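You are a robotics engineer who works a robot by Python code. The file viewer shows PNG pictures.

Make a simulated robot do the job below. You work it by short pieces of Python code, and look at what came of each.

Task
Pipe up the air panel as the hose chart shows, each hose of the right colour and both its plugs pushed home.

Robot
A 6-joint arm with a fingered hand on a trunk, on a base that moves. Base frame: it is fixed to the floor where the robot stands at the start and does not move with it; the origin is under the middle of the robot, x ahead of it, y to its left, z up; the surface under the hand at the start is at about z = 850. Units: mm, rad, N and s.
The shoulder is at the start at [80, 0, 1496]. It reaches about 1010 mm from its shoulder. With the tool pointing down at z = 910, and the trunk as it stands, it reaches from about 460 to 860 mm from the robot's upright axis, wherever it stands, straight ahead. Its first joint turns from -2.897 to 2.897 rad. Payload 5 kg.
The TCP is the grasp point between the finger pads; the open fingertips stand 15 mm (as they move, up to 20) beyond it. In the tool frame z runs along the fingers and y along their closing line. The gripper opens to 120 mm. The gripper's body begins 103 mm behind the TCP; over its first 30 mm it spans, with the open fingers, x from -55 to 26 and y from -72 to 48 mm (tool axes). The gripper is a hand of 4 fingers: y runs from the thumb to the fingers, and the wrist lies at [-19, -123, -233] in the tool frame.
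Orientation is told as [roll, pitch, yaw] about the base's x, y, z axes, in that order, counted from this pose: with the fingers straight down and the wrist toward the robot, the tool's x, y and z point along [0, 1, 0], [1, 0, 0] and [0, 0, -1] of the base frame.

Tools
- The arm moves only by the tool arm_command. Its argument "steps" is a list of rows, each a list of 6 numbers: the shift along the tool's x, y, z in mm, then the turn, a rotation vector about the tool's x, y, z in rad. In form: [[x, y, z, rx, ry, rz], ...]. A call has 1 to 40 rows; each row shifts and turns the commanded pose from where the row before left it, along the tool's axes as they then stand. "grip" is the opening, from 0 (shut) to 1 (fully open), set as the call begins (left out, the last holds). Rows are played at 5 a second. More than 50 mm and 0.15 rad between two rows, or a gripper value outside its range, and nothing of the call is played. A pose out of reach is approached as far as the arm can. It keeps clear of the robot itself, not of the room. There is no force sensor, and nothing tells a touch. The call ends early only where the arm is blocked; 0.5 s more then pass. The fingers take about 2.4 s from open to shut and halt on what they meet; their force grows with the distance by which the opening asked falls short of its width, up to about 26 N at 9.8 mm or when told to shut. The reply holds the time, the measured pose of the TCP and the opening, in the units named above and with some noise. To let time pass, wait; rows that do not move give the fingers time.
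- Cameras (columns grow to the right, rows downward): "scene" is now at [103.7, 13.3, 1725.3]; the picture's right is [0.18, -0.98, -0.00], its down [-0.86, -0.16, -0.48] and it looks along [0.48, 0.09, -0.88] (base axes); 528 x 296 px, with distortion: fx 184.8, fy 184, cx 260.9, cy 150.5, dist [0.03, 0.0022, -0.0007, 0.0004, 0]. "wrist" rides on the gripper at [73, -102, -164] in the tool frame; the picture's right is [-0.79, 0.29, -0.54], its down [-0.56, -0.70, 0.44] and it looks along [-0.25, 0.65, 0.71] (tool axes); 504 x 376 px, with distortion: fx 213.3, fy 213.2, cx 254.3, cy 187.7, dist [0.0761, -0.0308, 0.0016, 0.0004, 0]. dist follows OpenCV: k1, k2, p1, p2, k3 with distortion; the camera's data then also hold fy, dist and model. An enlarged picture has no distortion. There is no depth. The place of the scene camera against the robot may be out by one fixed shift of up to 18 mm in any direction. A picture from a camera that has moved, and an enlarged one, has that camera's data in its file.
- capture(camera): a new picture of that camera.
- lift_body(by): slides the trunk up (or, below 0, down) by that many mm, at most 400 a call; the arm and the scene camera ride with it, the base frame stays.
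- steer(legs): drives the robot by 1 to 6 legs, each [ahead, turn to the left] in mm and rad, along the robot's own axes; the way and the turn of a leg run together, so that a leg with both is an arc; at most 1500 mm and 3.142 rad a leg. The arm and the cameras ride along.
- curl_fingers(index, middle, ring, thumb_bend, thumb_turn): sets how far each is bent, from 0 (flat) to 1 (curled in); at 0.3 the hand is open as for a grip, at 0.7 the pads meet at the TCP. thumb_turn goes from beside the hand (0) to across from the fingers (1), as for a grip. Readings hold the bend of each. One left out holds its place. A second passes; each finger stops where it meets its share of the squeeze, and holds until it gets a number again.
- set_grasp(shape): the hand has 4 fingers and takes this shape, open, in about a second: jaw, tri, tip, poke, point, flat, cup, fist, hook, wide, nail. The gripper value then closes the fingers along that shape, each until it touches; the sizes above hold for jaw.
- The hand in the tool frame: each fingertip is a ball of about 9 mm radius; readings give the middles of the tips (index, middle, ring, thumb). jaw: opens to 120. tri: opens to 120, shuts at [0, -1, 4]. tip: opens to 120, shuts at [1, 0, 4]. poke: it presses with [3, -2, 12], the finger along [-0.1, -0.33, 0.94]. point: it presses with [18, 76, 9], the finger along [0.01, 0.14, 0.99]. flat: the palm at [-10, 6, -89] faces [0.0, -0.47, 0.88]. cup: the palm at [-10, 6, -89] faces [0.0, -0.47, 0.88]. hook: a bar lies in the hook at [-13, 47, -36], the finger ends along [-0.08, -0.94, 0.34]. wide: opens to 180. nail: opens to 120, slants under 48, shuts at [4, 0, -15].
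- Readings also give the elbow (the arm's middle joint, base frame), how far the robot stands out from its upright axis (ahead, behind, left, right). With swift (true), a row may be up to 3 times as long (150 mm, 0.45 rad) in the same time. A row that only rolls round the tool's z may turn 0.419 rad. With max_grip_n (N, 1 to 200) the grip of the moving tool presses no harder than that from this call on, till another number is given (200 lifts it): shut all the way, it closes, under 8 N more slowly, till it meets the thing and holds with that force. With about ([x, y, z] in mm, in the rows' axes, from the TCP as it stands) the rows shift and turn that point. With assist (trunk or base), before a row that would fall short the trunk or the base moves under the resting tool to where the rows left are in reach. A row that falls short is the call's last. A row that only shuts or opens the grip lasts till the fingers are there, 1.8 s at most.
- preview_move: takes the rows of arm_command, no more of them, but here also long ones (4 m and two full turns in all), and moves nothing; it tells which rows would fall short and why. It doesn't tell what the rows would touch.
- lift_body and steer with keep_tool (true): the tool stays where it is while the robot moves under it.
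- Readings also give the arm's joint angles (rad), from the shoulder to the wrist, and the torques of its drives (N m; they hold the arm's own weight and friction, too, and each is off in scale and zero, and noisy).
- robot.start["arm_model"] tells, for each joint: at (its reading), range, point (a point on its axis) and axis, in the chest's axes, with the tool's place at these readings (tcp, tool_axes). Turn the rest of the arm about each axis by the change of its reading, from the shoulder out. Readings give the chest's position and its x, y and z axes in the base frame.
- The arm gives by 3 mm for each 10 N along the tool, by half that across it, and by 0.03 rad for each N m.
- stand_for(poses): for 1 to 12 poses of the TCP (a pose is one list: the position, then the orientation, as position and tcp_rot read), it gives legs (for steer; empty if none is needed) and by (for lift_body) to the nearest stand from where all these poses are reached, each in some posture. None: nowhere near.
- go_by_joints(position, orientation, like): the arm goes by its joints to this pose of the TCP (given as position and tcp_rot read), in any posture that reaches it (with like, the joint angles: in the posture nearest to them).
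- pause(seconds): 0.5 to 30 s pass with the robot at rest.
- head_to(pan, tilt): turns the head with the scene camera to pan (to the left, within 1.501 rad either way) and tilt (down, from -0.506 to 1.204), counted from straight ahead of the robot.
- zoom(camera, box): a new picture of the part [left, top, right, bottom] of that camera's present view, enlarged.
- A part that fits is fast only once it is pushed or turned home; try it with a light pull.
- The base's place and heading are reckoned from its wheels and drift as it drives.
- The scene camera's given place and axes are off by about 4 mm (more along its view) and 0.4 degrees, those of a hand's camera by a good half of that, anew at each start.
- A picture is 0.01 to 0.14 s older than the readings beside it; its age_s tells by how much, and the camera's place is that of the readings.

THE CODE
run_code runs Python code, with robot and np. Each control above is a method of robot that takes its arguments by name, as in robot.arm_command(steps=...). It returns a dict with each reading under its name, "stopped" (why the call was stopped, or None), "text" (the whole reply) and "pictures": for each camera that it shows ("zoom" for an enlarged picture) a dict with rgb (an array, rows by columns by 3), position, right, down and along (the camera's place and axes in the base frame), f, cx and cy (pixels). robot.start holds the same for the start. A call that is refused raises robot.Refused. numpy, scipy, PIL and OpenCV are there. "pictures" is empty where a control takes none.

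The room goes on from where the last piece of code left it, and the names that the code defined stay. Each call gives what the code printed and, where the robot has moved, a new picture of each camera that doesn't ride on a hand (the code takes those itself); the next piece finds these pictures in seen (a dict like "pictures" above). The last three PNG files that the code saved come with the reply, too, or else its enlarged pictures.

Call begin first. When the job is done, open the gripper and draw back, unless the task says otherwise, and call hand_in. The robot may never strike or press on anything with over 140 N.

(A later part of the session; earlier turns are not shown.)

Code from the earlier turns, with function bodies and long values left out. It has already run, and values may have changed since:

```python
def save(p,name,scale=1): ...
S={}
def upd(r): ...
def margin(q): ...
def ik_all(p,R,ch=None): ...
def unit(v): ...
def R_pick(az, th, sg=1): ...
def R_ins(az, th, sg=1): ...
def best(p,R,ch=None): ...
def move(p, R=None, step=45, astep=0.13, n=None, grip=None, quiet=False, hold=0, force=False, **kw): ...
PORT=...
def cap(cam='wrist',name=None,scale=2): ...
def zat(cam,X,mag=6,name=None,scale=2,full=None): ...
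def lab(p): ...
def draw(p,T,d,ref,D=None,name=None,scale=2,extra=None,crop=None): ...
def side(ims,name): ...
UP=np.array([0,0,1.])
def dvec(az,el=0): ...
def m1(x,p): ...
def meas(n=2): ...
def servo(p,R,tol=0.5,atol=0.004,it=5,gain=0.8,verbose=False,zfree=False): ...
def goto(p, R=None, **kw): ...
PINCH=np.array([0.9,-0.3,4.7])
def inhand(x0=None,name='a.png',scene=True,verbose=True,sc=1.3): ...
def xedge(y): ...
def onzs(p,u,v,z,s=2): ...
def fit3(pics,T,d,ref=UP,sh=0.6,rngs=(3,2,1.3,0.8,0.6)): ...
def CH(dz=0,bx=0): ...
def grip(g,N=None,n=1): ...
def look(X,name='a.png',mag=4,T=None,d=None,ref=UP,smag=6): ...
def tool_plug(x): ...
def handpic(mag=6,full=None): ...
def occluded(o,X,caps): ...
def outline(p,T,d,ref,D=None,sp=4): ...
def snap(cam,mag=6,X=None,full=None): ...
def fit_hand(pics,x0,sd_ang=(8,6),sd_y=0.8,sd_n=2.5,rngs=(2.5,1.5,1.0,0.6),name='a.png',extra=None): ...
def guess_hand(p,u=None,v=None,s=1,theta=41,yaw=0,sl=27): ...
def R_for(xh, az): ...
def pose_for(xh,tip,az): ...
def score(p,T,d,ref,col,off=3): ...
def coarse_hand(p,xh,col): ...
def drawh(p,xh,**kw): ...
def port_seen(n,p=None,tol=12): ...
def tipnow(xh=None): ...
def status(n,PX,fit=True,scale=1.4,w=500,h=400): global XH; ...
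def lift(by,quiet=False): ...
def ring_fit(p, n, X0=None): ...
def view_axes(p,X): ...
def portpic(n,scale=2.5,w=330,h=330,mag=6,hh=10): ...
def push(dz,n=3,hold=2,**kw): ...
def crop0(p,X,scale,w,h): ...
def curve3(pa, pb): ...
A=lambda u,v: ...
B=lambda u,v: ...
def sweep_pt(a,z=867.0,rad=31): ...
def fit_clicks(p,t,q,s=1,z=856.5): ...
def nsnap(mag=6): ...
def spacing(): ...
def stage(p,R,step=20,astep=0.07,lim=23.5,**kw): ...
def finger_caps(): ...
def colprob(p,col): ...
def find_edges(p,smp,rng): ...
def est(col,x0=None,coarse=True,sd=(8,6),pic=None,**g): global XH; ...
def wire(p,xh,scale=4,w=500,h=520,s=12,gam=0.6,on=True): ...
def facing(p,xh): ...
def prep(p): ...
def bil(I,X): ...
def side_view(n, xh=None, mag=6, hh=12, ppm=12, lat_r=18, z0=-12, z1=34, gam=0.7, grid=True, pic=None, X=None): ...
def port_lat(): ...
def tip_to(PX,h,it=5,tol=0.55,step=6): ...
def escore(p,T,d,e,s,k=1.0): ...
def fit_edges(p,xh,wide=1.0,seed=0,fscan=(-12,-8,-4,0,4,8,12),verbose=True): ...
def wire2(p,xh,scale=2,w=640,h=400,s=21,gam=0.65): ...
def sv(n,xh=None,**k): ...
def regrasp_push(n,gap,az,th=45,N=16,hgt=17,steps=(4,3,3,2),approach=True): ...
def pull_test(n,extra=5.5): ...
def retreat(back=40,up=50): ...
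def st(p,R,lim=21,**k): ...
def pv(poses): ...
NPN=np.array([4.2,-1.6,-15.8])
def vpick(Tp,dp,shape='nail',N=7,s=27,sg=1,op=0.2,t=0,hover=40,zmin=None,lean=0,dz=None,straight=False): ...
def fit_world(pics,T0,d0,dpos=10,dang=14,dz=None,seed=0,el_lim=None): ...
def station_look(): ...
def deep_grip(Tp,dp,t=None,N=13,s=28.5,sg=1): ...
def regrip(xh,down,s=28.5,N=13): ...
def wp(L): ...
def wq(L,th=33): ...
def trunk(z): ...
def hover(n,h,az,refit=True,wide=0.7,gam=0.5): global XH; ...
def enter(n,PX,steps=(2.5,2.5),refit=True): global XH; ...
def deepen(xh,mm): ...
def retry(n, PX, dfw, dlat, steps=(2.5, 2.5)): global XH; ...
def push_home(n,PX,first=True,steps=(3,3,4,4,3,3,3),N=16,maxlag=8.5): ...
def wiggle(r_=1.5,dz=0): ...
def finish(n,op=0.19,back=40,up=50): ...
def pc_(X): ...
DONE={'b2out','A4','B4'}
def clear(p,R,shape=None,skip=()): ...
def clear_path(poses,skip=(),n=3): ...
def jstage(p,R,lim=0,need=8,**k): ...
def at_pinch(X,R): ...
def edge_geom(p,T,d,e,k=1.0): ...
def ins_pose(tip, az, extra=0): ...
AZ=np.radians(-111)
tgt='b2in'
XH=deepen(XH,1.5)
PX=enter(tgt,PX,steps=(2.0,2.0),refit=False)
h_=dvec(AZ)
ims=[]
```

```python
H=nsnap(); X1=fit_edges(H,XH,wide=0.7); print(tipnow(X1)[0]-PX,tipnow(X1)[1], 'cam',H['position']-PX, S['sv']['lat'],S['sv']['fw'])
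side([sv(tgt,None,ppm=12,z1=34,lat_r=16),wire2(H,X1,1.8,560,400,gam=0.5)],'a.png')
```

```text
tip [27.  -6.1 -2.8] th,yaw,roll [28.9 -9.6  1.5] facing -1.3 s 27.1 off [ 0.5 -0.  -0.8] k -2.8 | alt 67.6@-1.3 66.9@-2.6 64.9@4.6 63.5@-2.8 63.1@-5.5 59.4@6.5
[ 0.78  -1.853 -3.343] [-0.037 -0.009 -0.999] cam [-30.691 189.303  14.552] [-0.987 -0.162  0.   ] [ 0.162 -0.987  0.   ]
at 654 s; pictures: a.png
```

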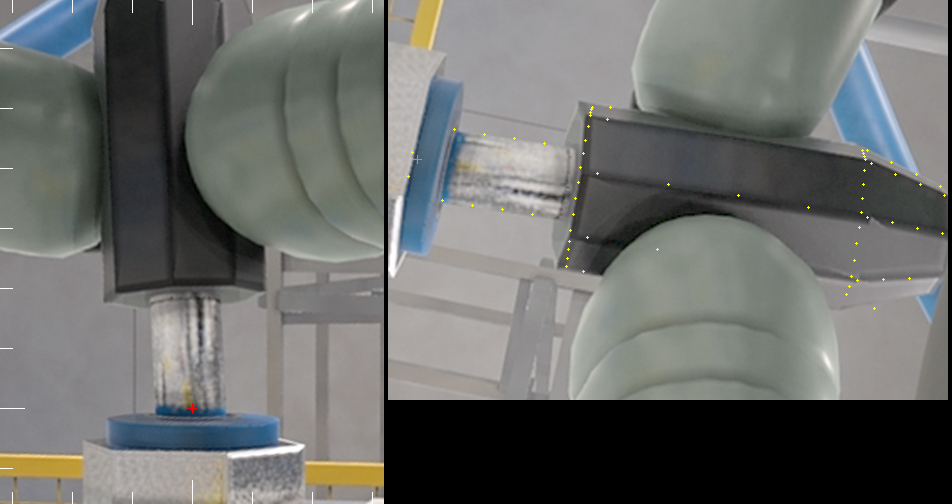

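```python
ims=[]
push(-2.0,n=2,hold=1); ims.append(sv(tgt,None,ppm=11,z1=26))
grip(0,4,1); print(S['p'],S['p']-S['pc']); ims.append(sv(tgt,None,ppm=11,z1=26))
move(S['pc']+[-1.2,1.0,0],step=2,hold=2,quiet=True); print(S['p'],S['p']-S['pc'],S['r']['fingertips'][0],S['r']['fingertips'][3]); ims.append(sv(tgt,None,ppm=11,z1=26))
side(ims,'a.png')
```

```text
p [ 538.2 -555.5  926.4] lag [ 0.484 -2.526  1.252] [5.6, 11.5, -13.6] [0.7, -14.7, -16.1] tq 18.45 7.56 
grip 0 w 5.8 [4.4, 11.4, -14.4] [1.4, -16.4, -16.9]
[ 538.  -554.3  924.9] [ 0.284 -1.326 -0.248]
[ 536.9 -554.6  925.8] [ 0.384 -2.626  0.652] [4.4, 11.4, -14.4] [1.4, -16.4, -16.9]
at 657 s; pictures: scene, a.png
```

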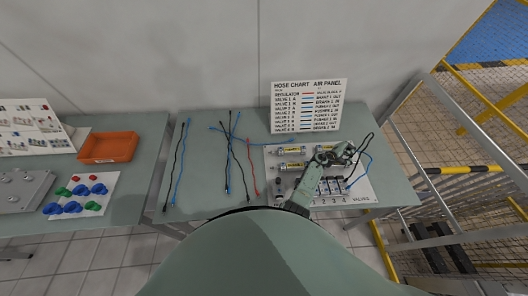

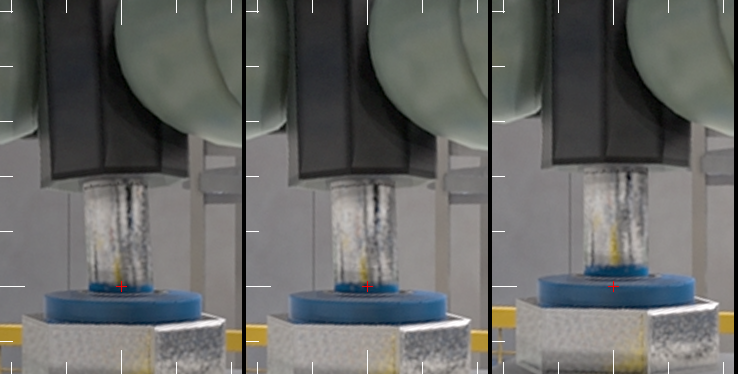

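```python
ims=[]
move(S['pc']+[0,1.0,0],step=2,hold=2,quiet=True); print(S['p'],S['p']-S['pc'],S['r']['fingertips'][0],S['r']['fingertips'][3]); ims.append(sv(tgt,None,ppm=11,z1=26))
grip(0,10,1)
for dz in (2,2,2):
    push(dz,n=2,hold=1); ims.append(sv(tgt,None,ppm=11,z1=26))
side(ims,'a.png'); print(clear(S['p'],S['R'],skip=(tgt,)))
```

```text
[ 539.5 -552.4  926. ] [ 2.984 -1.426  0.852] [4.4, 11.4, -14.4] [1.4, -16.4, -16.9]
grip 0 w 5.7 [4.4, 11.4, -14.4] [2.0, -14.3, -17.0]
p [ 537.8 -553.4  923.8] lag [ 1.284 -2.426  0.652] [4.4, 11.4, -14.4] [2.0, -14.3, -17.0] tq 16.48 6.53 
p [ 538.1 -553.2  921.8] lag [ 1.584 -2.226  0.652] [4.4, 11.4, -14.4] [2.0, -14.3, -17.0] tq 16.54 6.98 
p [ 538.3 -553.3  921.3] lag [ 1.784 -2.326  2.152] [4.4, 11.4, -14.4] [0.4, -14.9, -16.5] tq 14.8 5.97 
[(7.5, 'b1', 16), (10.4, 'b2', 4), (10.7, 'valves', 16)]
at 662 s; pictures: scene, a.png
```

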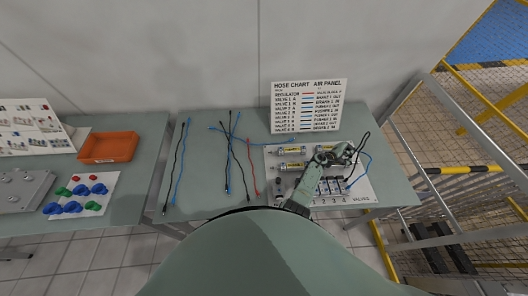

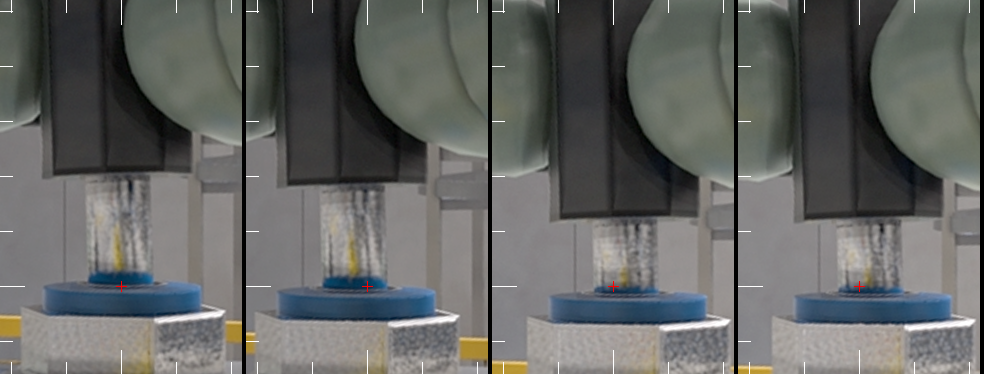

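```python
ims=[]
move(S['pc']+[-1.0,0,0],step=2,hold=1,quiet=True); ims.append(sv(tgt,None,ppm=11,z1=26))
wiggle(1.0,1.5); ims.append(sv(tgt,None,ppm=11,z1=26))
push(1.5,n=2,hold=1); ims.append(sv(tgt,None,ppm=11,z1=26))
side(ims,'a.png'); print(clear(S['p'],S['R'],skip=(tgt,)))
```

```text
p [ 536.8 -553.6  920.7] lag [ 1.284 -2.626  3.052] [4.4, 11.4, -14.4] [2.0, -15.3, -17.0] tq 14.57 5.62 
p [ 538.  -552.7  919.1] lag [ 2.484 -1.726  2.952] [4.4, 11.4, -14.4] [0.9, -15.5, -16.9] tq 13.05 4.36 
[(6.0, 'b1', 16), (8.5, 'b2', 4), (9.5, 'valves', 16)]
at 665 s; pictures: scene, a.png
```

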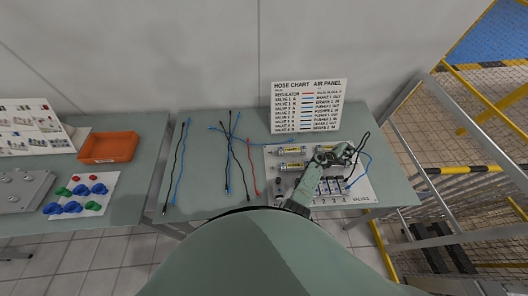

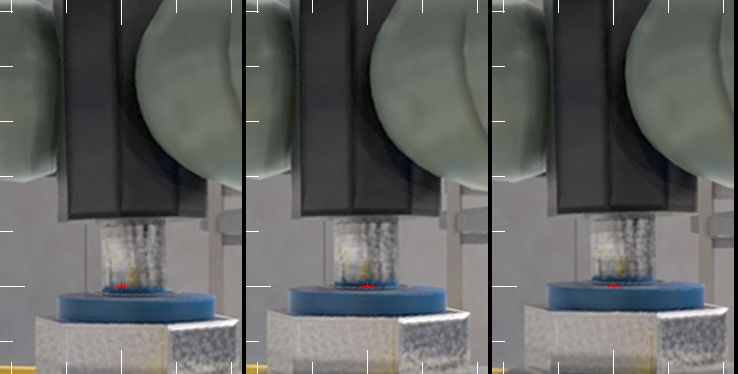

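```python
ims=[]
move(S['pc']+[0.6,-2.0,0],step=2,hold=2,quiet=True); print(S['p'],S['p']-S['pc'],S['r']['fingertips'][0],S['r']['fingertips'][3]); ims.append(sv(tgt,None,ppm=11,z1=26))
move(S['pc']+[0,-1.2,0],step=2,hold=2,quiet=True); print(S['p'],S['p']-S['pc'],S['r']['fingertips'][0],S['r']['fingertips'][3]); ims.append(sv(tgt,None,ppm=11,z1=26))
side(ims,'a.png'); print(clear(S['p'],S['R'],skip=(tgt,)))
```

```text
[ 538.  -553.2  918.8] [ 1.884 -0.226  2.652] [4.4, 11.4, -14.4] [0.9, -15.5, -16.9]
[ 537.8 -553.6  918.8] [1.684 0.574 2.652] [5.0, 10.1, -14.9] [0.9, -15.5, -16.9]
[(6.6, 'b1', 16), (8.3, 'b2', 4), (8.7, 'valves', 16)]
at 666 s; pictures: scene, a.png
```

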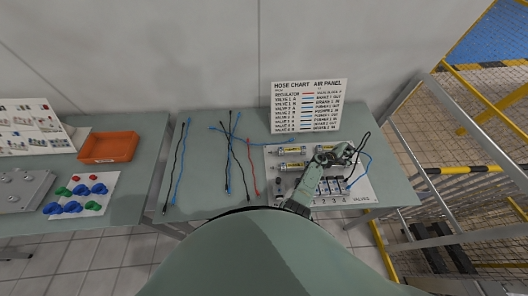

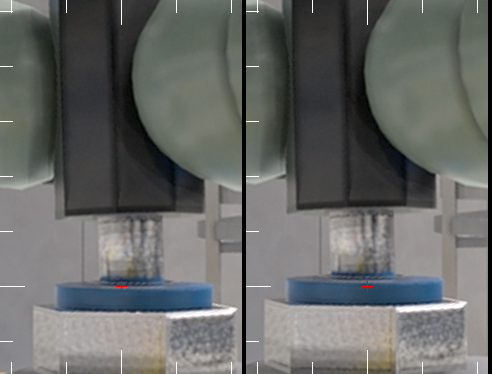

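```python
ims=[]
push(2,n=2,hold=2); ims.append(sv(tgt,None,ppm=11,z1=26)); print(clear(S['p'],S['R'],skip=(tgt,)))
lag=S['p'][2]-S['pc'][2]; push(-(lag),n=2,hold=1)
grip(0.24,None,0); ims.append(sv(tgt,None,ppm=11,z1=26))
side(ims,'a.png'); print(clear(S['p'],S['R'],skip=(tgt,)))
```

```text
p [ 537.9 -553.9  918.7] lag [1.784 0.274 4.552] [5.0, 10.1, -14.9] [-0.2, -15.7, -17.2] tq 13.14 3.91 
[(6.6, 'b1', 16), (8.2, 'b2', 4), (9.2, 'valves', 16)]
p [ 538.2 -553.9  918.9] lag [2.084 0.274 0.2  ] [5.0, 10.1, -14.9] [1.0, -15.0, -16.5] tq 18.65 7.35 
grip 0.24 w 32.2 [3.2, 26.2, -14.0] [3.4, -25.3, -15.8]
[(6.9, 'b1', 16), (8.3, 'b2', 4), (8.4, 'valves', 16)]
at 669 s; pictures: scene, a.png
```

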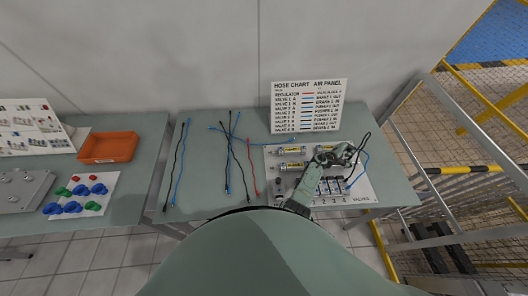

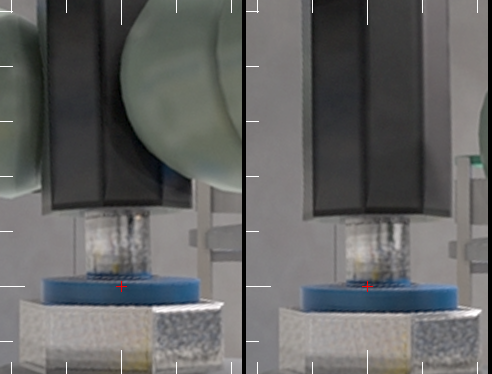

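```python
z_=S['Rc'][:,2]; P1=S['pc']-z_*25+[0,0,4]
Rg=R_ins(np.radians(-100),np.radians(45)); G=PORT[tgt]+[0,0,6+17]; P2=G-Rg@PINCH-Rg[:,2]*55
print(clear_path([(P1,S['Rc']),(P2,Rg)],skip=(tgt,)), clear(P2,Rg,shape='tip',skip=(tgt,)), clear(G-Rg@PINCH-[0,0,6],Rg,shape='tip',skip=(tgt,)))
move(P1,step=8,quiet=True); move(P2,Rg,step=12,astep=0.06,hold=1)
w=cap('wrist'); sc=zat('scene',PORT['b2in']+[0,0,30],5); save(w,'a.png',2); save(sc,'b.png',2)
```

```text
(10.1, 'b1', 16) [(58.2, 'b2', 0), (71.6, 'port b2out', 4), (73.7, 'p2', 1)] [(13.1, 'b2', 0), (25.0, 'b2rod', 3), (40.2, 'p2', 1)]
at [ 549.  -498.8  971.6] err [ 1.084 -0.849 -0.376] [-0.004 -0.002 -0.   ] w 28.4 margin 1.05
at 673 s; pictures: scene, a.png, b.png
```

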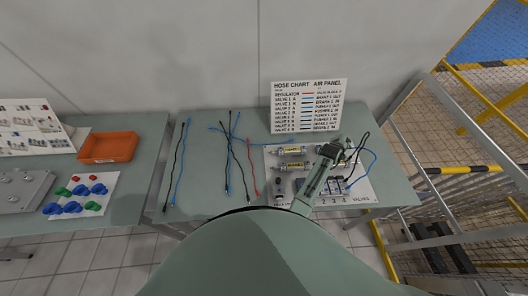

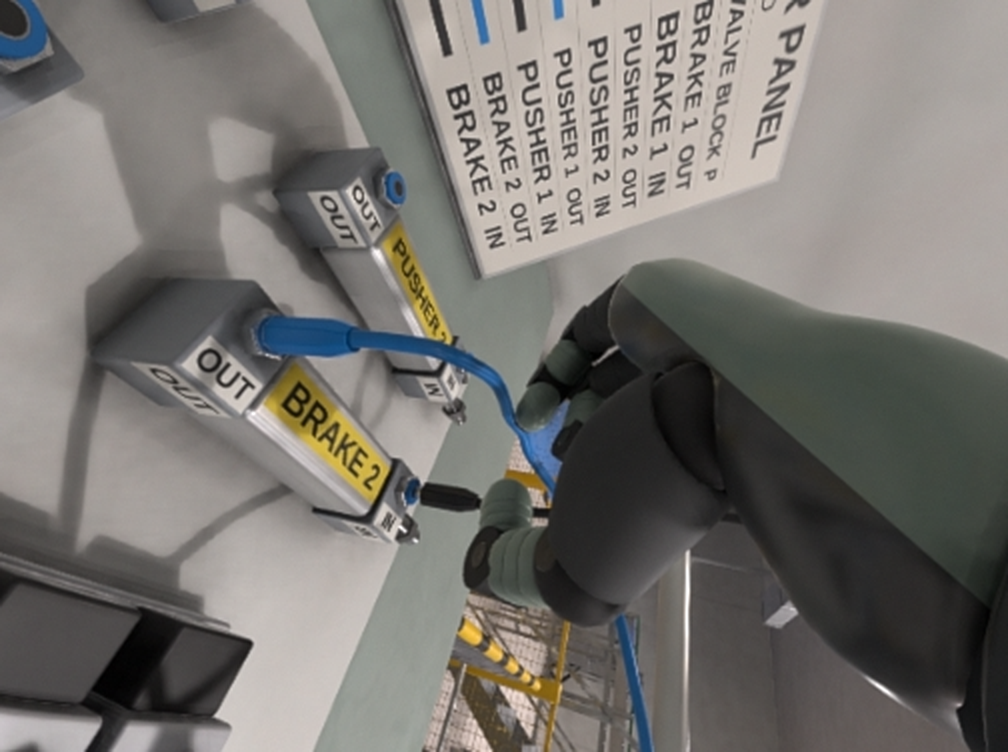

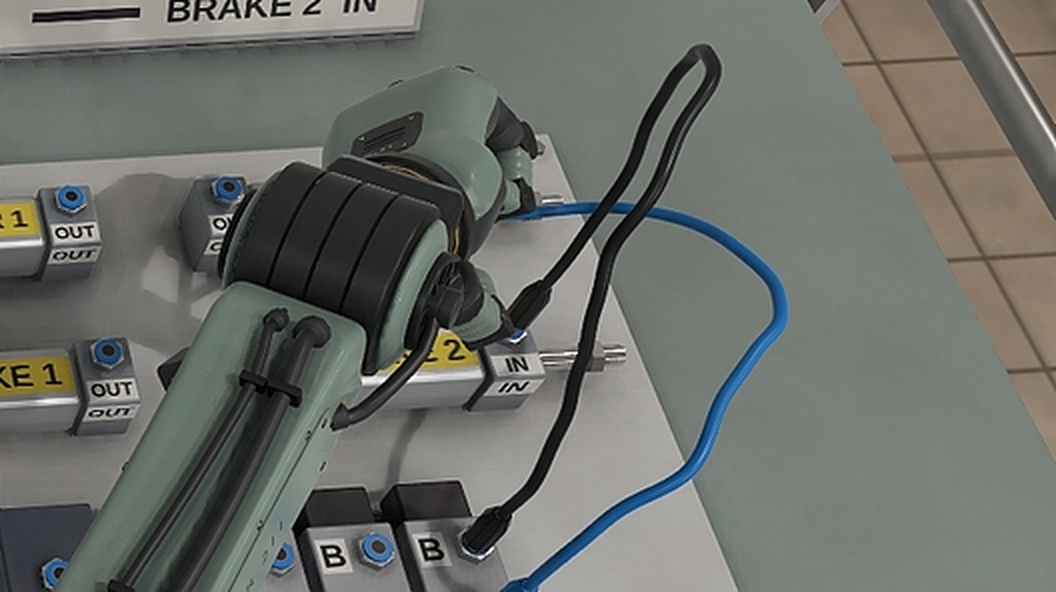

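```python
upd(robot.set_grasp(shape='tip')); grip(0.22,16,0)
Pg=G-Rg@PINCH
move(Pg-Rg[:,2]*25+(S['pc']-S['p']),Rg,step=10,hold=1)
w=cap('wrist'); sc=zat('scene',PORT['b2in']+[0,0,30],5); save(w,'a.png',2); save(sc,'b.png',2)
```

```text
grip 0.22 w 25.0 [0.6, 22.4, 4.5] [0.2, -22.2, 3.8]
at [ 542.1 -518.1  950.1] err [-0.948 -0.207 -1.038] [-0.002 -0.003 -0.002] w 24.6 margin 1.15
at 678 s; pictures: scene, a.png, b.png
```

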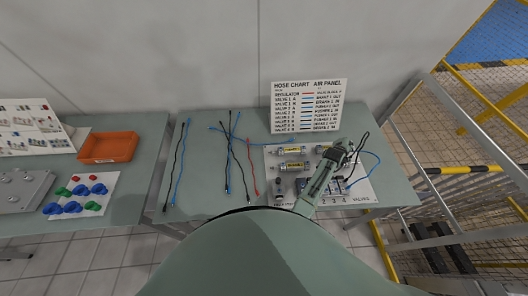

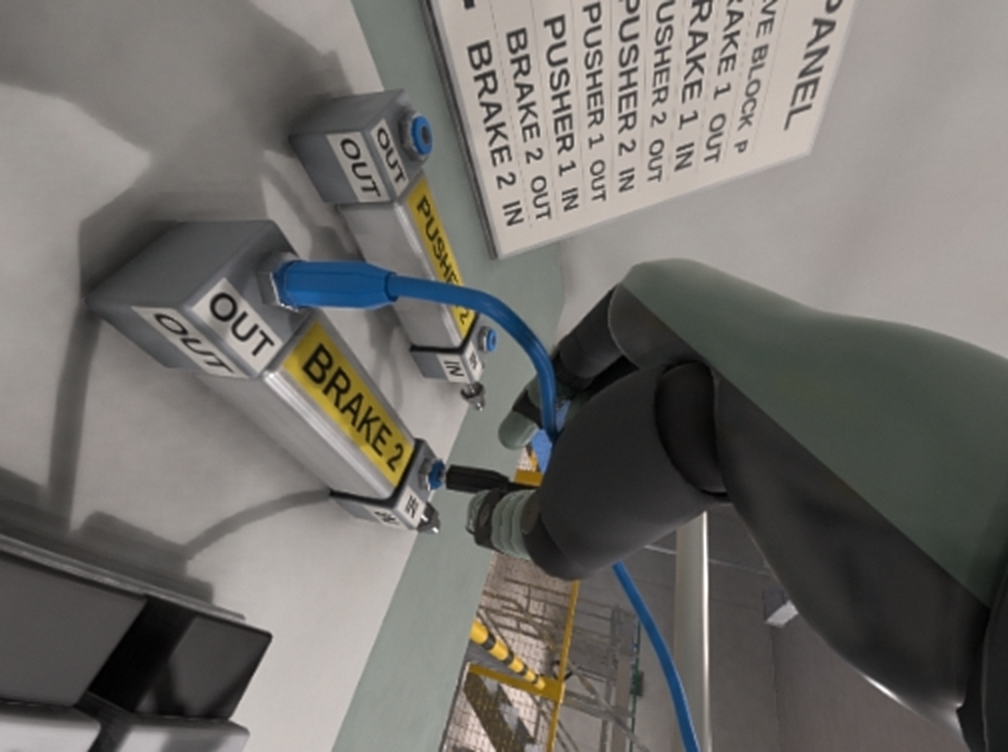

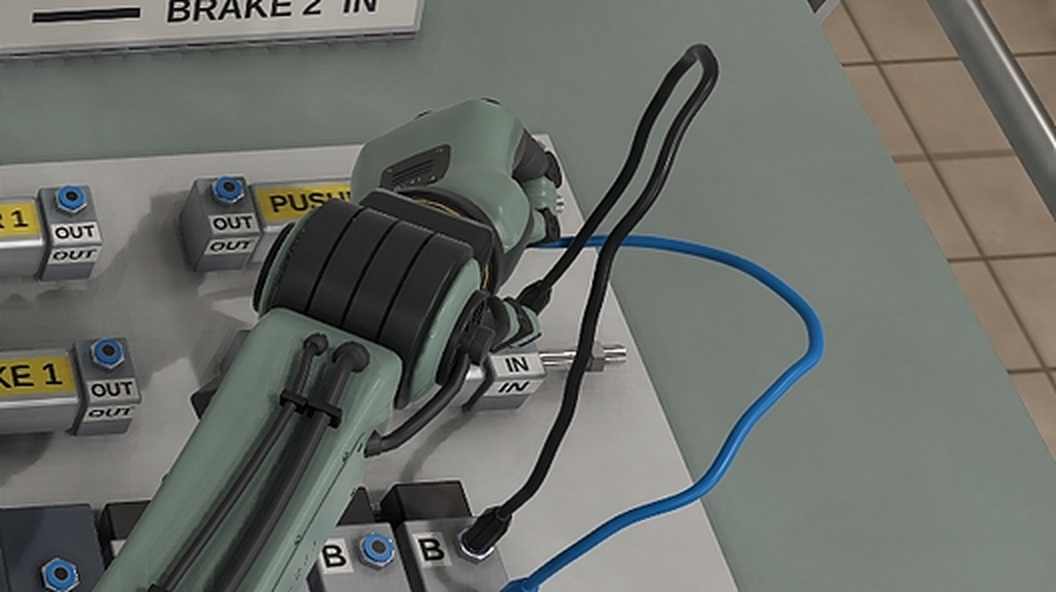

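```python
ims=regrasp_push(tgt,6,np.radians(-100),steps=(3,3,3,3,2),approach=False); side(ims[-5:],'a.png')
```

```text
servo left [ 0.063 -1.151  0.285] [0.002 0.003 0.002] its 1
grip 0 w 6.3 [3.1, 11.9, 4.9] [-1.1, -13.8, 2.3]
spacing 26.170403130253842
p [ 542.  -535.4  932.3] lag [ 1.359 -0.676  0.549] [3.1, 11.9, 4.9] [-0.8, -13.5, 2.7] tq 18.04 8.54 
p [ 542.2 -535.5  931.5] lag [ 1.559 -0.776  2.749] [3.1, 11.9, 4.9] [-0.8, -13.5, 2.7] tq 14.85 6.63 
p [ 542.7 -535.1  930.8] lag [ 2.059 -0.376  5.049] [3.1, 11.9, 4.9] [-2.2, -14.4, 2.7] tq 13.29 4.93 
p [ 541.9 -534.6  929.3] lag [1.259 0.124 6.549] [3.1, 11.9, 4.9] [-2.2, -14.4, 2.7] tq 11.0 2.92 
p [ 543.6 -533.9  928.6] lag [2.959 0.824 7.849] [3.1, 11.9, 4.9] [-2.9, -13.6, 2.4] tq 9.81 2.6
at 686 s; pictures: scene, a.png
```

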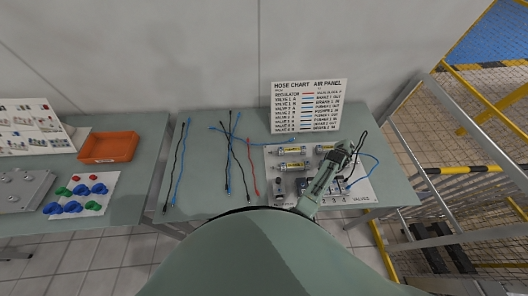

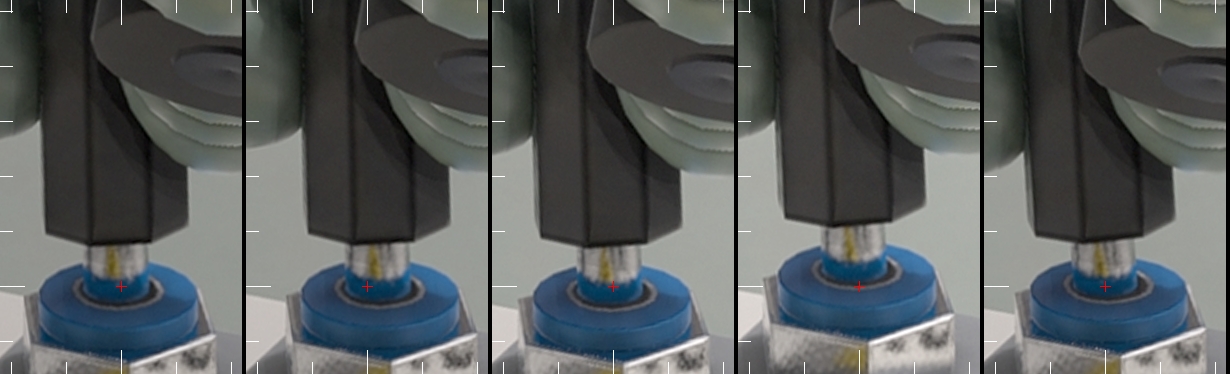

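```python
ims=[]
def rep(): print(S['p'],'lag',S['p']-S['pc'],S['r']['fingertips'][0],S['r']['fingertips'][3],S['r']['joint torques'][1],S['r']['joint torques'][3])
move(S['pc']+[-2,1.0,0],step=2,hold=2,quiet=True); rep(); ims.append(sv(tgt,None,z1=26))
move(S['pc']+[-1,1.5,0],step=2,hold=2,quiet=True); rep(); ims.append(sv(tgt,None,z1=26))
wiggle(1.5,0); ims.append(sv(tgt,None,z1=26))
side(ims,'a.png')
```

```text
[ 541.8 -534.4  928.4] lag [ 3.159 -0.676  7.649] [3.1, 11.9, 4.9] [-2.9, -13.6, 2.4] 10.44 2.58
[ 541.9 -533.2  927.8] lag [ 4.259 -0.976  7.049] [3.1, 11.9, 4.9] [-2.9, -13.6, 2.4] 10.46 2.9
p [ 541.5 -533.4  926.8] lag [ 3.859 -1.176  6.049] [3.1, 11.9, 4.9] [-3.1, -12.6, 3.4] tq 10.5 3.32
at 690 s; pictures: scene, a.png
```

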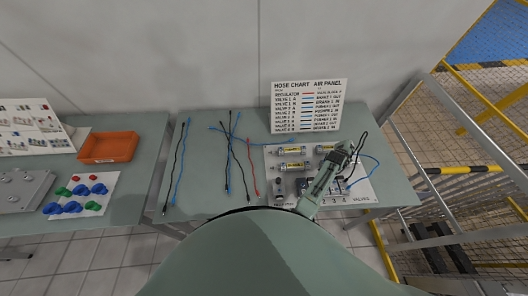

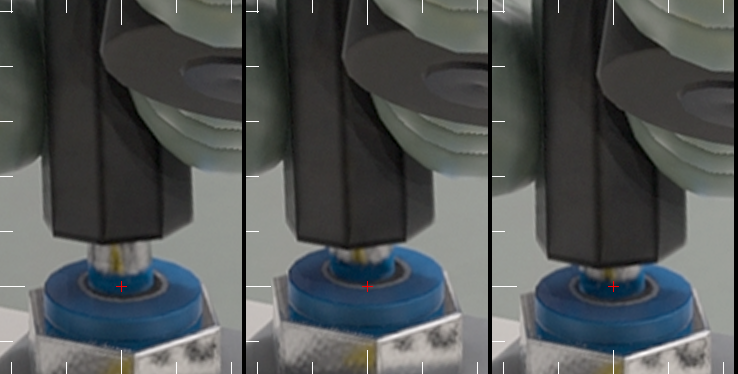

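```python
ims=[]
wiggle(1.5,2); ims.append(sv(tgt,None,z1=26))
push(2,n=2,hold=1); ims.append(sv(tgt,None,z1=26))
side(ims,'a.png')
```

```text
p [ 541.4 -534.   924. ] lag [ 3.759 -1.776  5.249] [3.1, 11.9, 4.9] [-3.1, -12.6, 3.4] tq 11.93 4.35 
p [ 541.4 -533.5  922.2] lag [ 3.759 -1.276  5.449] [3.1, 11.9, 4.9] [-3.1, -12.6, 3.4] tq 11.08 3.5
at 693 s; pictures: scene, a.png
```

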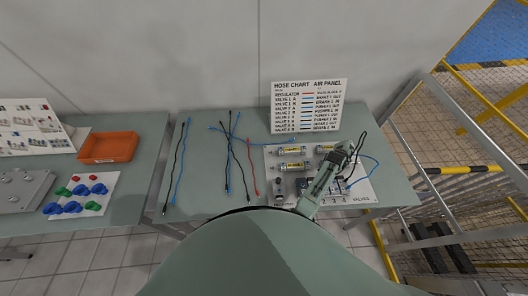

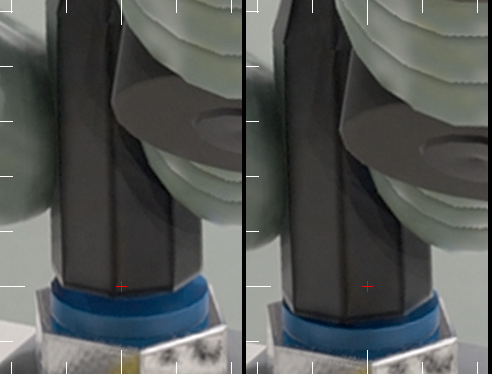

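```python
ims=[]
push(2.5,n=2,hold=1); ims.append(sv(tgt,None,z1=26))
move(S['pc']+[2.0,-0.5,0],hold=1,quiet=True)
ims.append(pull_test(tgt,3))
push(6,n=3,hold=1); ims.append(sv(tgt,None,z1=26))
lag=S['p'][2]-S['pc'][2]; push(-lag+1,n=2,hold=1)
grip(0.2,None,0); ims.append(sv(tgt,None,z1=26))
side(ims,'a.png')
```

```text
p [ 541.2 -533.4  922. ] lag [ 3.559 -1.176  7.749] [3.1, 11.9, 4.9] [-3.1, -12.6, 3.4] tq 9.27 2.89 
p [ 541.8 -533.4  923.6] lag [ 2.159 -0.676 -1.2  ] [3.1, 11.9, 4.9] [-2.3, -14.3, 3.1] tq 17.67 9.4 
p [ 541.5 -533.5  924.1] lag [ 1.859 -0.776 -3.7  ] [3.1, 12.0, 5.4] [-2.3, -14.3, 3.1] tq 20.16 11.05 
p [ 541.4 -532.6  925. ] lag [ 1.759  0.124 -0.8  ] [3.1, 12.0, 5.4] [-2.3, -14.3, 3.1] tq 18.34 9.73 
p [ 542.2 -533.7  922.4] lag [ 2.559 -0.976  2.6  ] [2.5, 12.1, 5.3] [-3.1, -14.2, 3.5] tq 14.78 6.03 
p [ 542.2 -533.7  922.5] lag [ 2.559 -0.976  1.1  ] [2.5, 12.1, 5.3] [-3.1, -14.2, 3.5] tq 16.11 7.27 
grip 0.2 w 23.7 [1.0, 22.2, 4.5] [0.5, -22.8, 4.0]
at 700 s; pictures: scene, a.png
```

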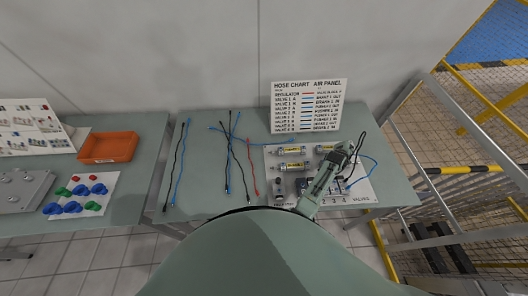

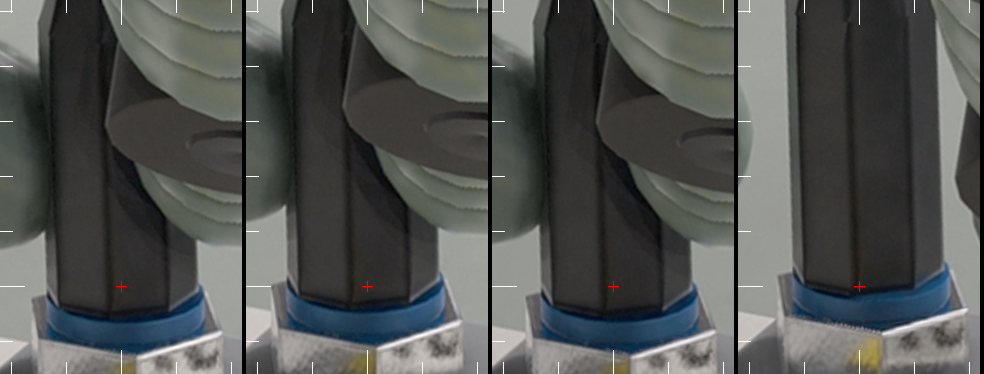

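```python
DONE.add('b2in')
move(S['pc']-S['Rc'][:,2]*40,step=10,quiet=True); grip(0.35,None,0)
move(S['pc']-S['Rc'][:,2]*50+[0,20,10],step=12,quiet=True)
w=cap('wrist'); sc=zat('scene',PORT['b2in']+[0,60,30],4); save(w,'a.png',2); save(sc,'b.png',2); print(S['p'])
```

```text
grip 0.35 w 36.3 [0.1, 28.9, 5.1] [0.3, -31.2, 4.2]
[ 551.2 -451.   991. ]
at 708 s; pictures: scene, a.png, b.png
```

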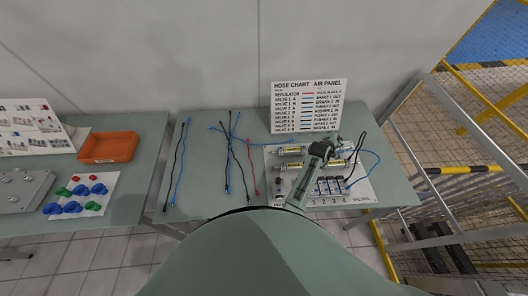

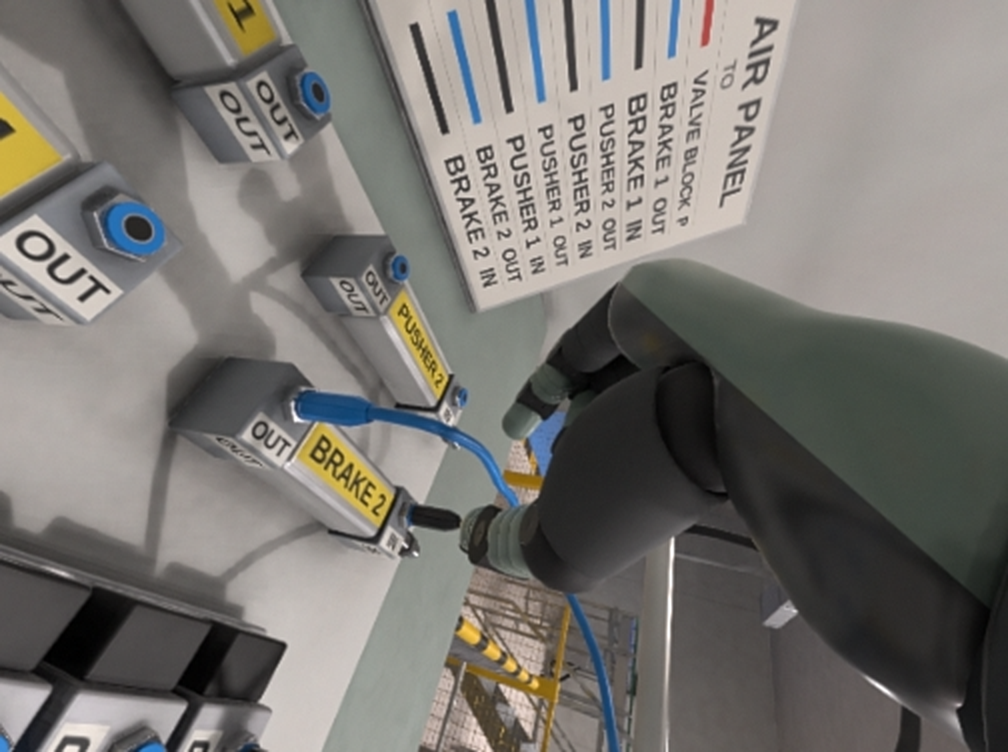

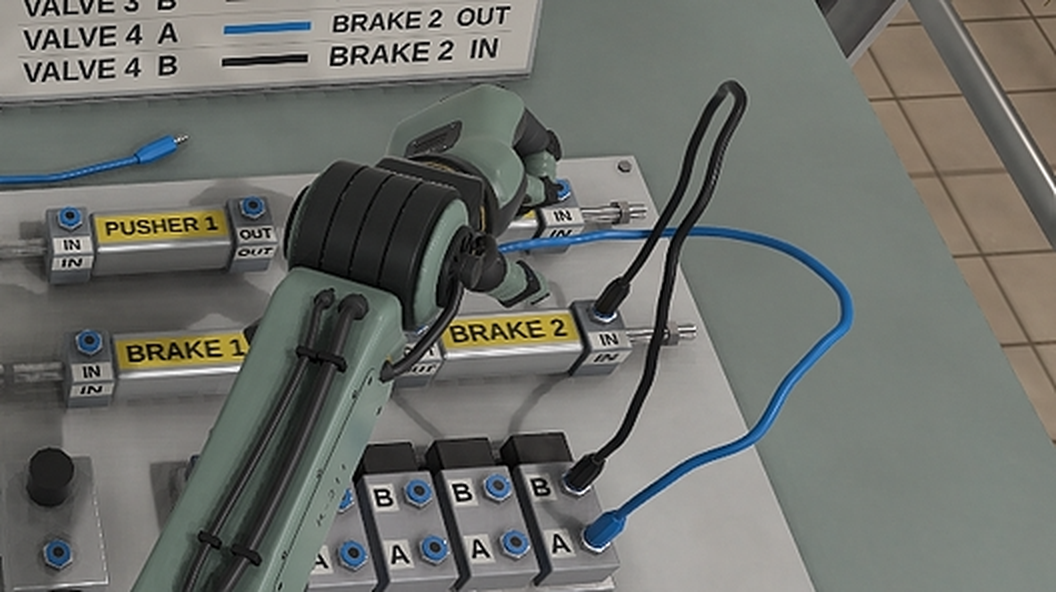

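```python
move(S['pc']+[0,70,50],step=20,quiet=True)
move([560,-250,1080],step=30,quiet=True); print(S['p'],S['r']['joint angles'],S['r']['chest position'])
sc=zat('scene',np.array([650,130,850.]),2.6); save(sc,'a.png',2)
sc2=zat('scene',np.array([440,60,850.]),6); save(sc2,'b.png',2)
```

```text
[ 562.1 -249.5 1076.9] [0.201, 0.108, 0.0, 1.988, -0.604, -1.318, -0.396] [0.5, -0.1, 1518.3]
at 710 s; pictures: scene, a.png, b.png
```

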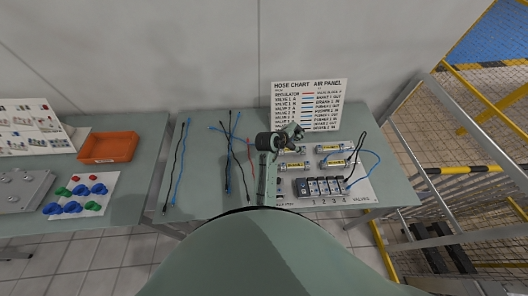

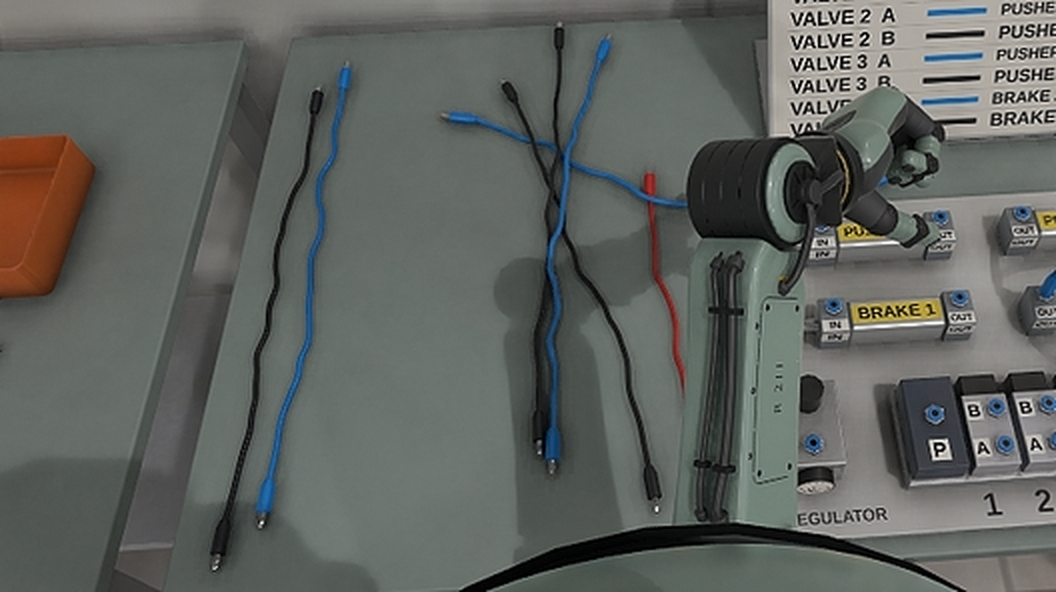

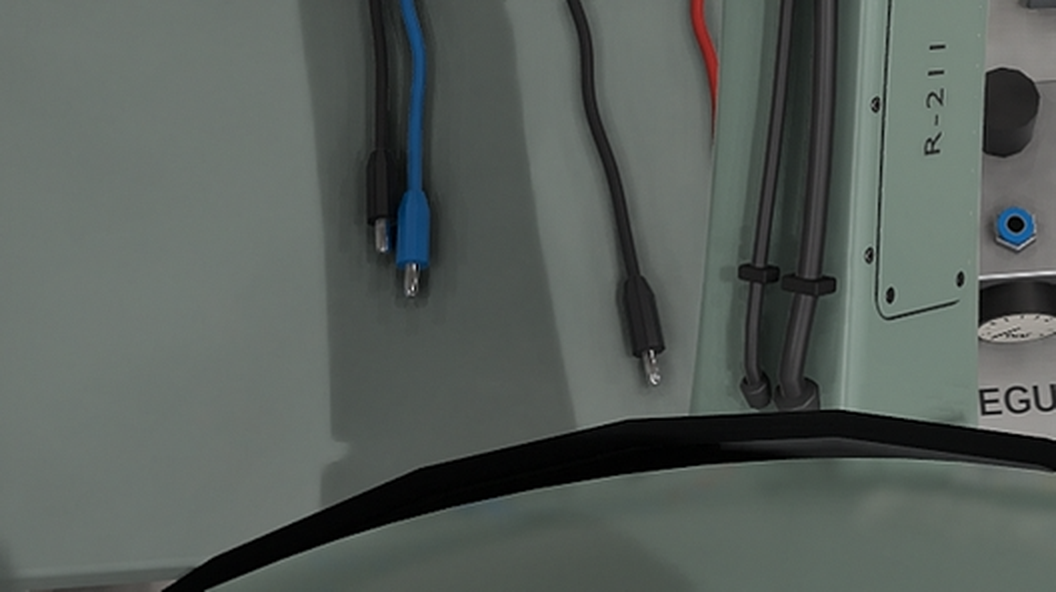

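```python
T0=onzs(sc2,655,383,856.5,2); Q0=onzs(sc2,634,275,856.5,2); d0=unit(T0-Q0); print(T0,Q0,np.linalg.norm(T0-Q0),np.degrees(np.arctan2(d0[1],d0[0])))
Rp=R_pick(np.arctan2(d0[1],d0[0]),np.radians(15)); Pv=T0-d0*27+[0,0,70]-Rp@NPN
print(best(Pv,Rp),best(Pv-[0,0,68],Rp))
upd(robot.set_grasp(shape='nail')); grip(0.2,7,0)
jstage(Pv,Rp,zmin=None)
W=zat('wrist',T0-d0*23,4); save(W,'a.png',2); print(S['r']['joint angles'])
```

```text
[394.316  10.458 856.5  ] [441.091  14.367 856.5  ] 46.938220719796035 -175.22225150049312
-0.07085518824563408 0.09819539080669504
grip 0.2 w 24.5 [3.6, 21.1, -14.6] [2.6, -23.0, -17.3]
Traceback (most recent call last):
  File "code170", line 5, in <module>
    jstage(Pv,Rp,zmin=None)
    ~~~~~~^^^^^^^^^^^^^^^^^
  File "code137", line 34, in jstage
    poses=jmove(p,R,dry=True,step=25,astep=0.08,**k); c=clear_path(poses); print('clearance',c)
  File "code23", line 10, in jmove
    poses,q1=jpath(p,R,q1=q1,step=step,astep=astep)
             ~~~~~^^^^^^^^^^^^^^^^^^^^^^^^^^^^^^^^^
  File "code21", line 33, in jpath
    if q1 is None: raise RuntimeError('no posture')
                   ^^^^^^^^^^^^^^^^^^^^^^^^^^^^^^^^
RuntimeError: no posture
at 714 s; pictures: scene
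```

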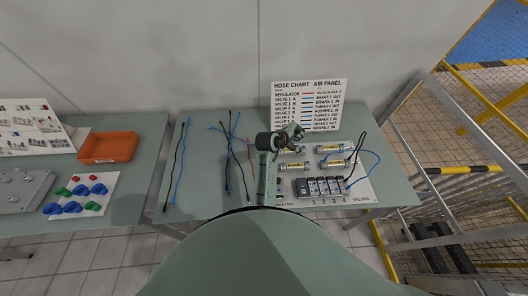

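```python
for dz_ in (0,40,80,120):
    print(dz_,[(t_,round(best(T0-d0*27+[0,0,hh_]-R_pick(np.radians(-175),np.radians(t_))@NPN,R_pick(np.radians(-175),np.radians(t_)),CH(dz_)),2)) for t_ in (0,8,15) for hh_ in (2,60)])
```

```text
0 [(0, np.float64(0.16)), (0, np.float64(0.03)), (8, np.float64(0.09)), (8, np.float64(-0.05)), (15, np.float64(0.04)), (15, np.float64(-0.1))]
40 [(0, np.float64(0.26)), (0, np.float64(0.12)), (8, np.float64(0.19)), (8, np.float64(0.05)), (15, np.float64(0.14)), (15, np.float64(-0.01))]
80 [(0, np.float64(0.36)), (0, np.float64(0.22)), (8, np.float64(0.3)), (8, np.float64(0.15)), (15, np.float64(0.26)), (15, np.float64(0.1))]
120 [(0, np.float64(0.47)), (0, np.float64(0.32)), (8, np.float64(0.42)), (8, np.float64(0.25)), (15, np.float64(0.39)), (15, np.float64(0.21))]
at 714 s; pictures: none, as the robot has not moved
```

```python
trunk(1600)
Pv=T0-d0*27+[0,0,60]-Rp@NPN
jstage(Pv,Rp,zmin=None)
W=zat('wrist',T0-d0*23,4); save(W,'a.png',2); print(S['r']['joint angles'],S['r']['chest position'])
```

```text
trunk [-0.6, 0.3, 1557.7] tool off [ 2.2  0.2 -3.4] None
jpath n 25 low 887 tcp box [ 421. -242.  900.] [ 557.   14. 1063.] hand xmax 608 margin 0.05
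clearance (6.4, 'knob', 4)
Traceback (most recent call last):
  File "code172", line 3, in <module>
    jstage(Pv,Rp,zmin=None)
    ~~~~~~^^^^^^^^^^^^^^^^^
  File "code137", line 35, in jstage
    if c[0]<need: raise RuntimeError('too near')
                  ^^^^^^^^^^^^^^^^^^^^^^^^^^^^^^
RuntimeError: too near
at 715 s; pictures: scene
```

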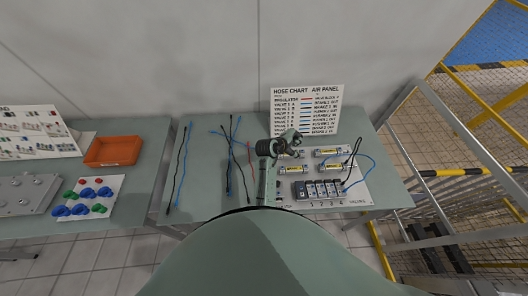

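```python
jstage(np.array([510,30,985.]),Rp)
print(pv([(Pv,Rp),(Pv-[0,0,58],Rp)]), clear_path([(Pv,Rp),(Pv-[0,0,55],Rp)]), clear(Pv-[0,0,58],Rp))
```

```text
Traceback (most recent call last):
  File "code173", line 1, in <module>
    jstage(np.array([510,30,985.]),Rp)
    ~~~~~~^^^^^^^^^^^^^^^^^^^^^^^^^^^^
  File "code137", line 34, in jstage
    poses=jmove(p,R,dry=True,step=25,astep=0.08,**k); c=clear_path(poses); print('clearance',c)
  File "code23", line 10, in jmove
    poses,q1=jpath(p,R,q1=q1,step=step,astep=astep)
             ~~~~~^^^^^^^^^^^^^^^^^^^^^^^^^^^^^^^^^
  File "code21", line 33, in jpath
    if q1 is None: raise RuntimeError('no posture')
                   ^^^^^^^^^^^^^^^^^^^^^^^^^^^^^^^^
RuntimeError: no posture
at 715 s; pictures: none, as the robot has not moved
```

```python
print(RNG if 'RNG' in globals() else '')
for P_ in ([510,30,985],[550,30,985],[580,30,985],[500,30,930],[470,30,920],[Pv[0],Pv[1],Pv[2]]):
    s_=ik_all(np.array(P_,float),Rp); print(P_,[(round(margin(q),2),q.round(2)) for q in s_[:1]])
```

```text
[510, 30, 985] [(np.float64(-0.04), array([ 0.16,  0.37,  0.  ,  1.34, -2.5 ,  2.05,  1.62]))]
[550, 30, 985] [(np.float64(0.02), array([ 0.15,  0.49,  0.  ,  1.17, -2.51,  1.99,  1.58]))]
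[580, 30, 985] [(np.float64(0.08), array([ 0.15,  0.58,  0.  ,  1.01, -2.53,  1.93,  1.55]))]
[500, 30, 930] [(np.float64(0.08), array([ 0.17,  0.35,  0.  ,  1.22, -2.54,  1.93,  1.52]))]
[470, 30, 920] [(np.float64(0.07), array([ 0.18,  0.27,  0.  ,  1.3 , -2.54,  1.94,  1.52]))]
[np.float64(421.05688552009167), np.float64(14.29823683111503), np.float64(900.1513319552022)] [(np.float64(0.05), array([ 0.23,  0.16,  0.  ,  1.4 , -2.56,  1.96,  1.46]))]
at 715 s; pictures: none, as the robot has not moved
```

```python
azp=np.arctan2(d0[1],d0[0]); Rw=R_pick(azp,np.radians(0)); Rp=R_pick(azp,np.radians(10)); Pv=T0-d0*27+[0,0,60]-Rp@NPN
jstage(np.array([540,40,965.]),Rw)
print(pv([(Pv,Rp),(Pv-[0,0,58],Rp)]), clear_path([(Pv,Rp)]), clear(Pv-[0,0,58],Rp))
move(Pv,Rp,step=25,hold=1)
W=zat('wrist',T0-d0*23,4); save(W,'a.png',2); print(S['r']['joint angles'],S['r']['chest position'])
```

```text
jpath n 24 low 952 tcp box [ 540. -240.  965.] [ 566.   40. 1066.] hand xmax 637 margin 0.15
clearance (73.1, 'b1rod', 1)
at [545.7  40.3 962. ] spacing 43.9
True (54.1, 'table', 1) [(-3.9, 'table', 1), (50.6, 'panel', 5), (59.3, 'reg', 5)]
at [426.5  12.5 897.4] err [ 4.023 -1.917 -2.811] [-0.003  0.    -0.005] w 23.9 margin 0.09
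[0.246, 0.122, 0.0, 1.454, 0.588, -1.904, -1.733] [-0.5, 0.3, 1557.7]
at 722 s; pictures: scene, a.png
```

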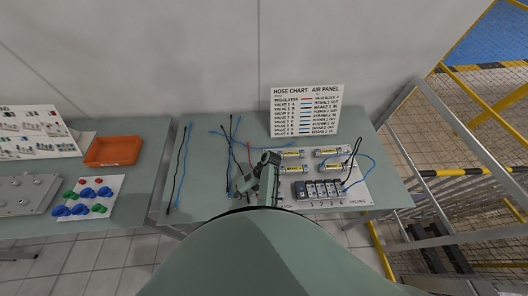

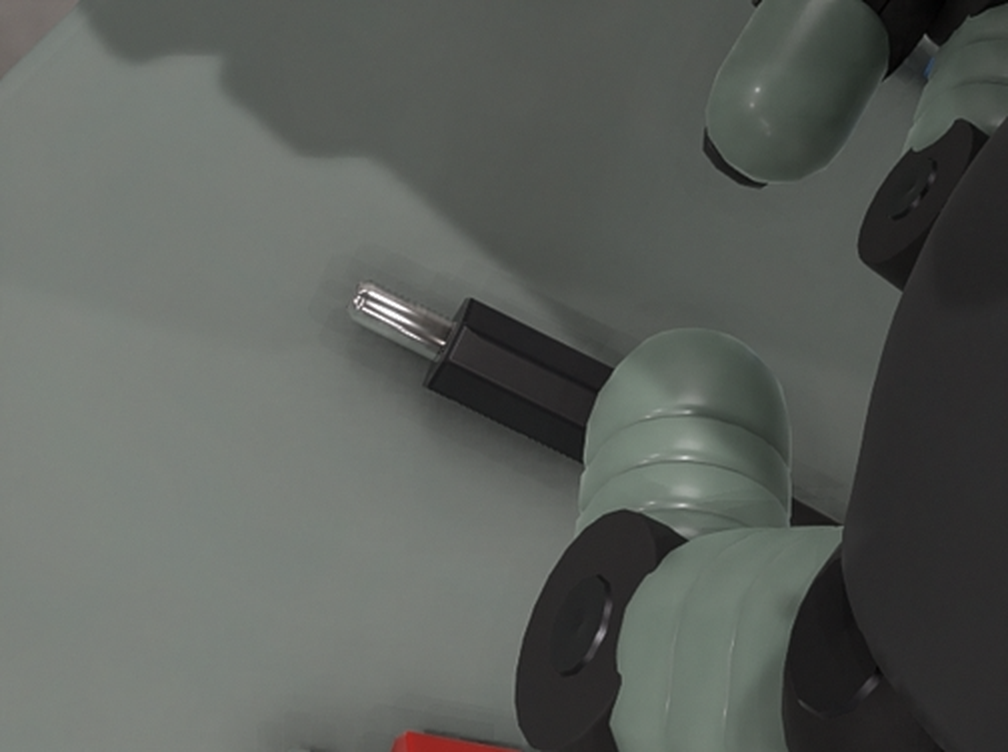

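```python
Tp,dp=fit_clicks(W,(353,297),(660,452),2)
a_=draw(W,Tp,dp,UP,scale=1.2)
vpick(Tp,dp,'nail',N=8,t=13,straight=True,hover=30)
H=nsnap(4); b_=draw(H,None,None,None,scale=1.2); side([a_,b_],'a.png')
```

```text
len 46.9 tip [394.968  11.632 856.5  ] az -175.1 moved 0.8
grip 0.2 w 23.9 [3.8, 21.8, -14.1] [3.1, -22.0, -17.0]
servo left [-0.034  0.195  0.862] [-0.003 -0.003 -0.002] its 1
down [ 2.034 -0.295  6.938] lag 4.7 tips z [863.204 866.91 ]
grip 0 w 7.0 [4.8, 11.1, -15.2] [3.6, -13.8, -17.8]
spacing 25.1
lifted, spacing 26.6
at 731 s; pictures: scene, a.png
```

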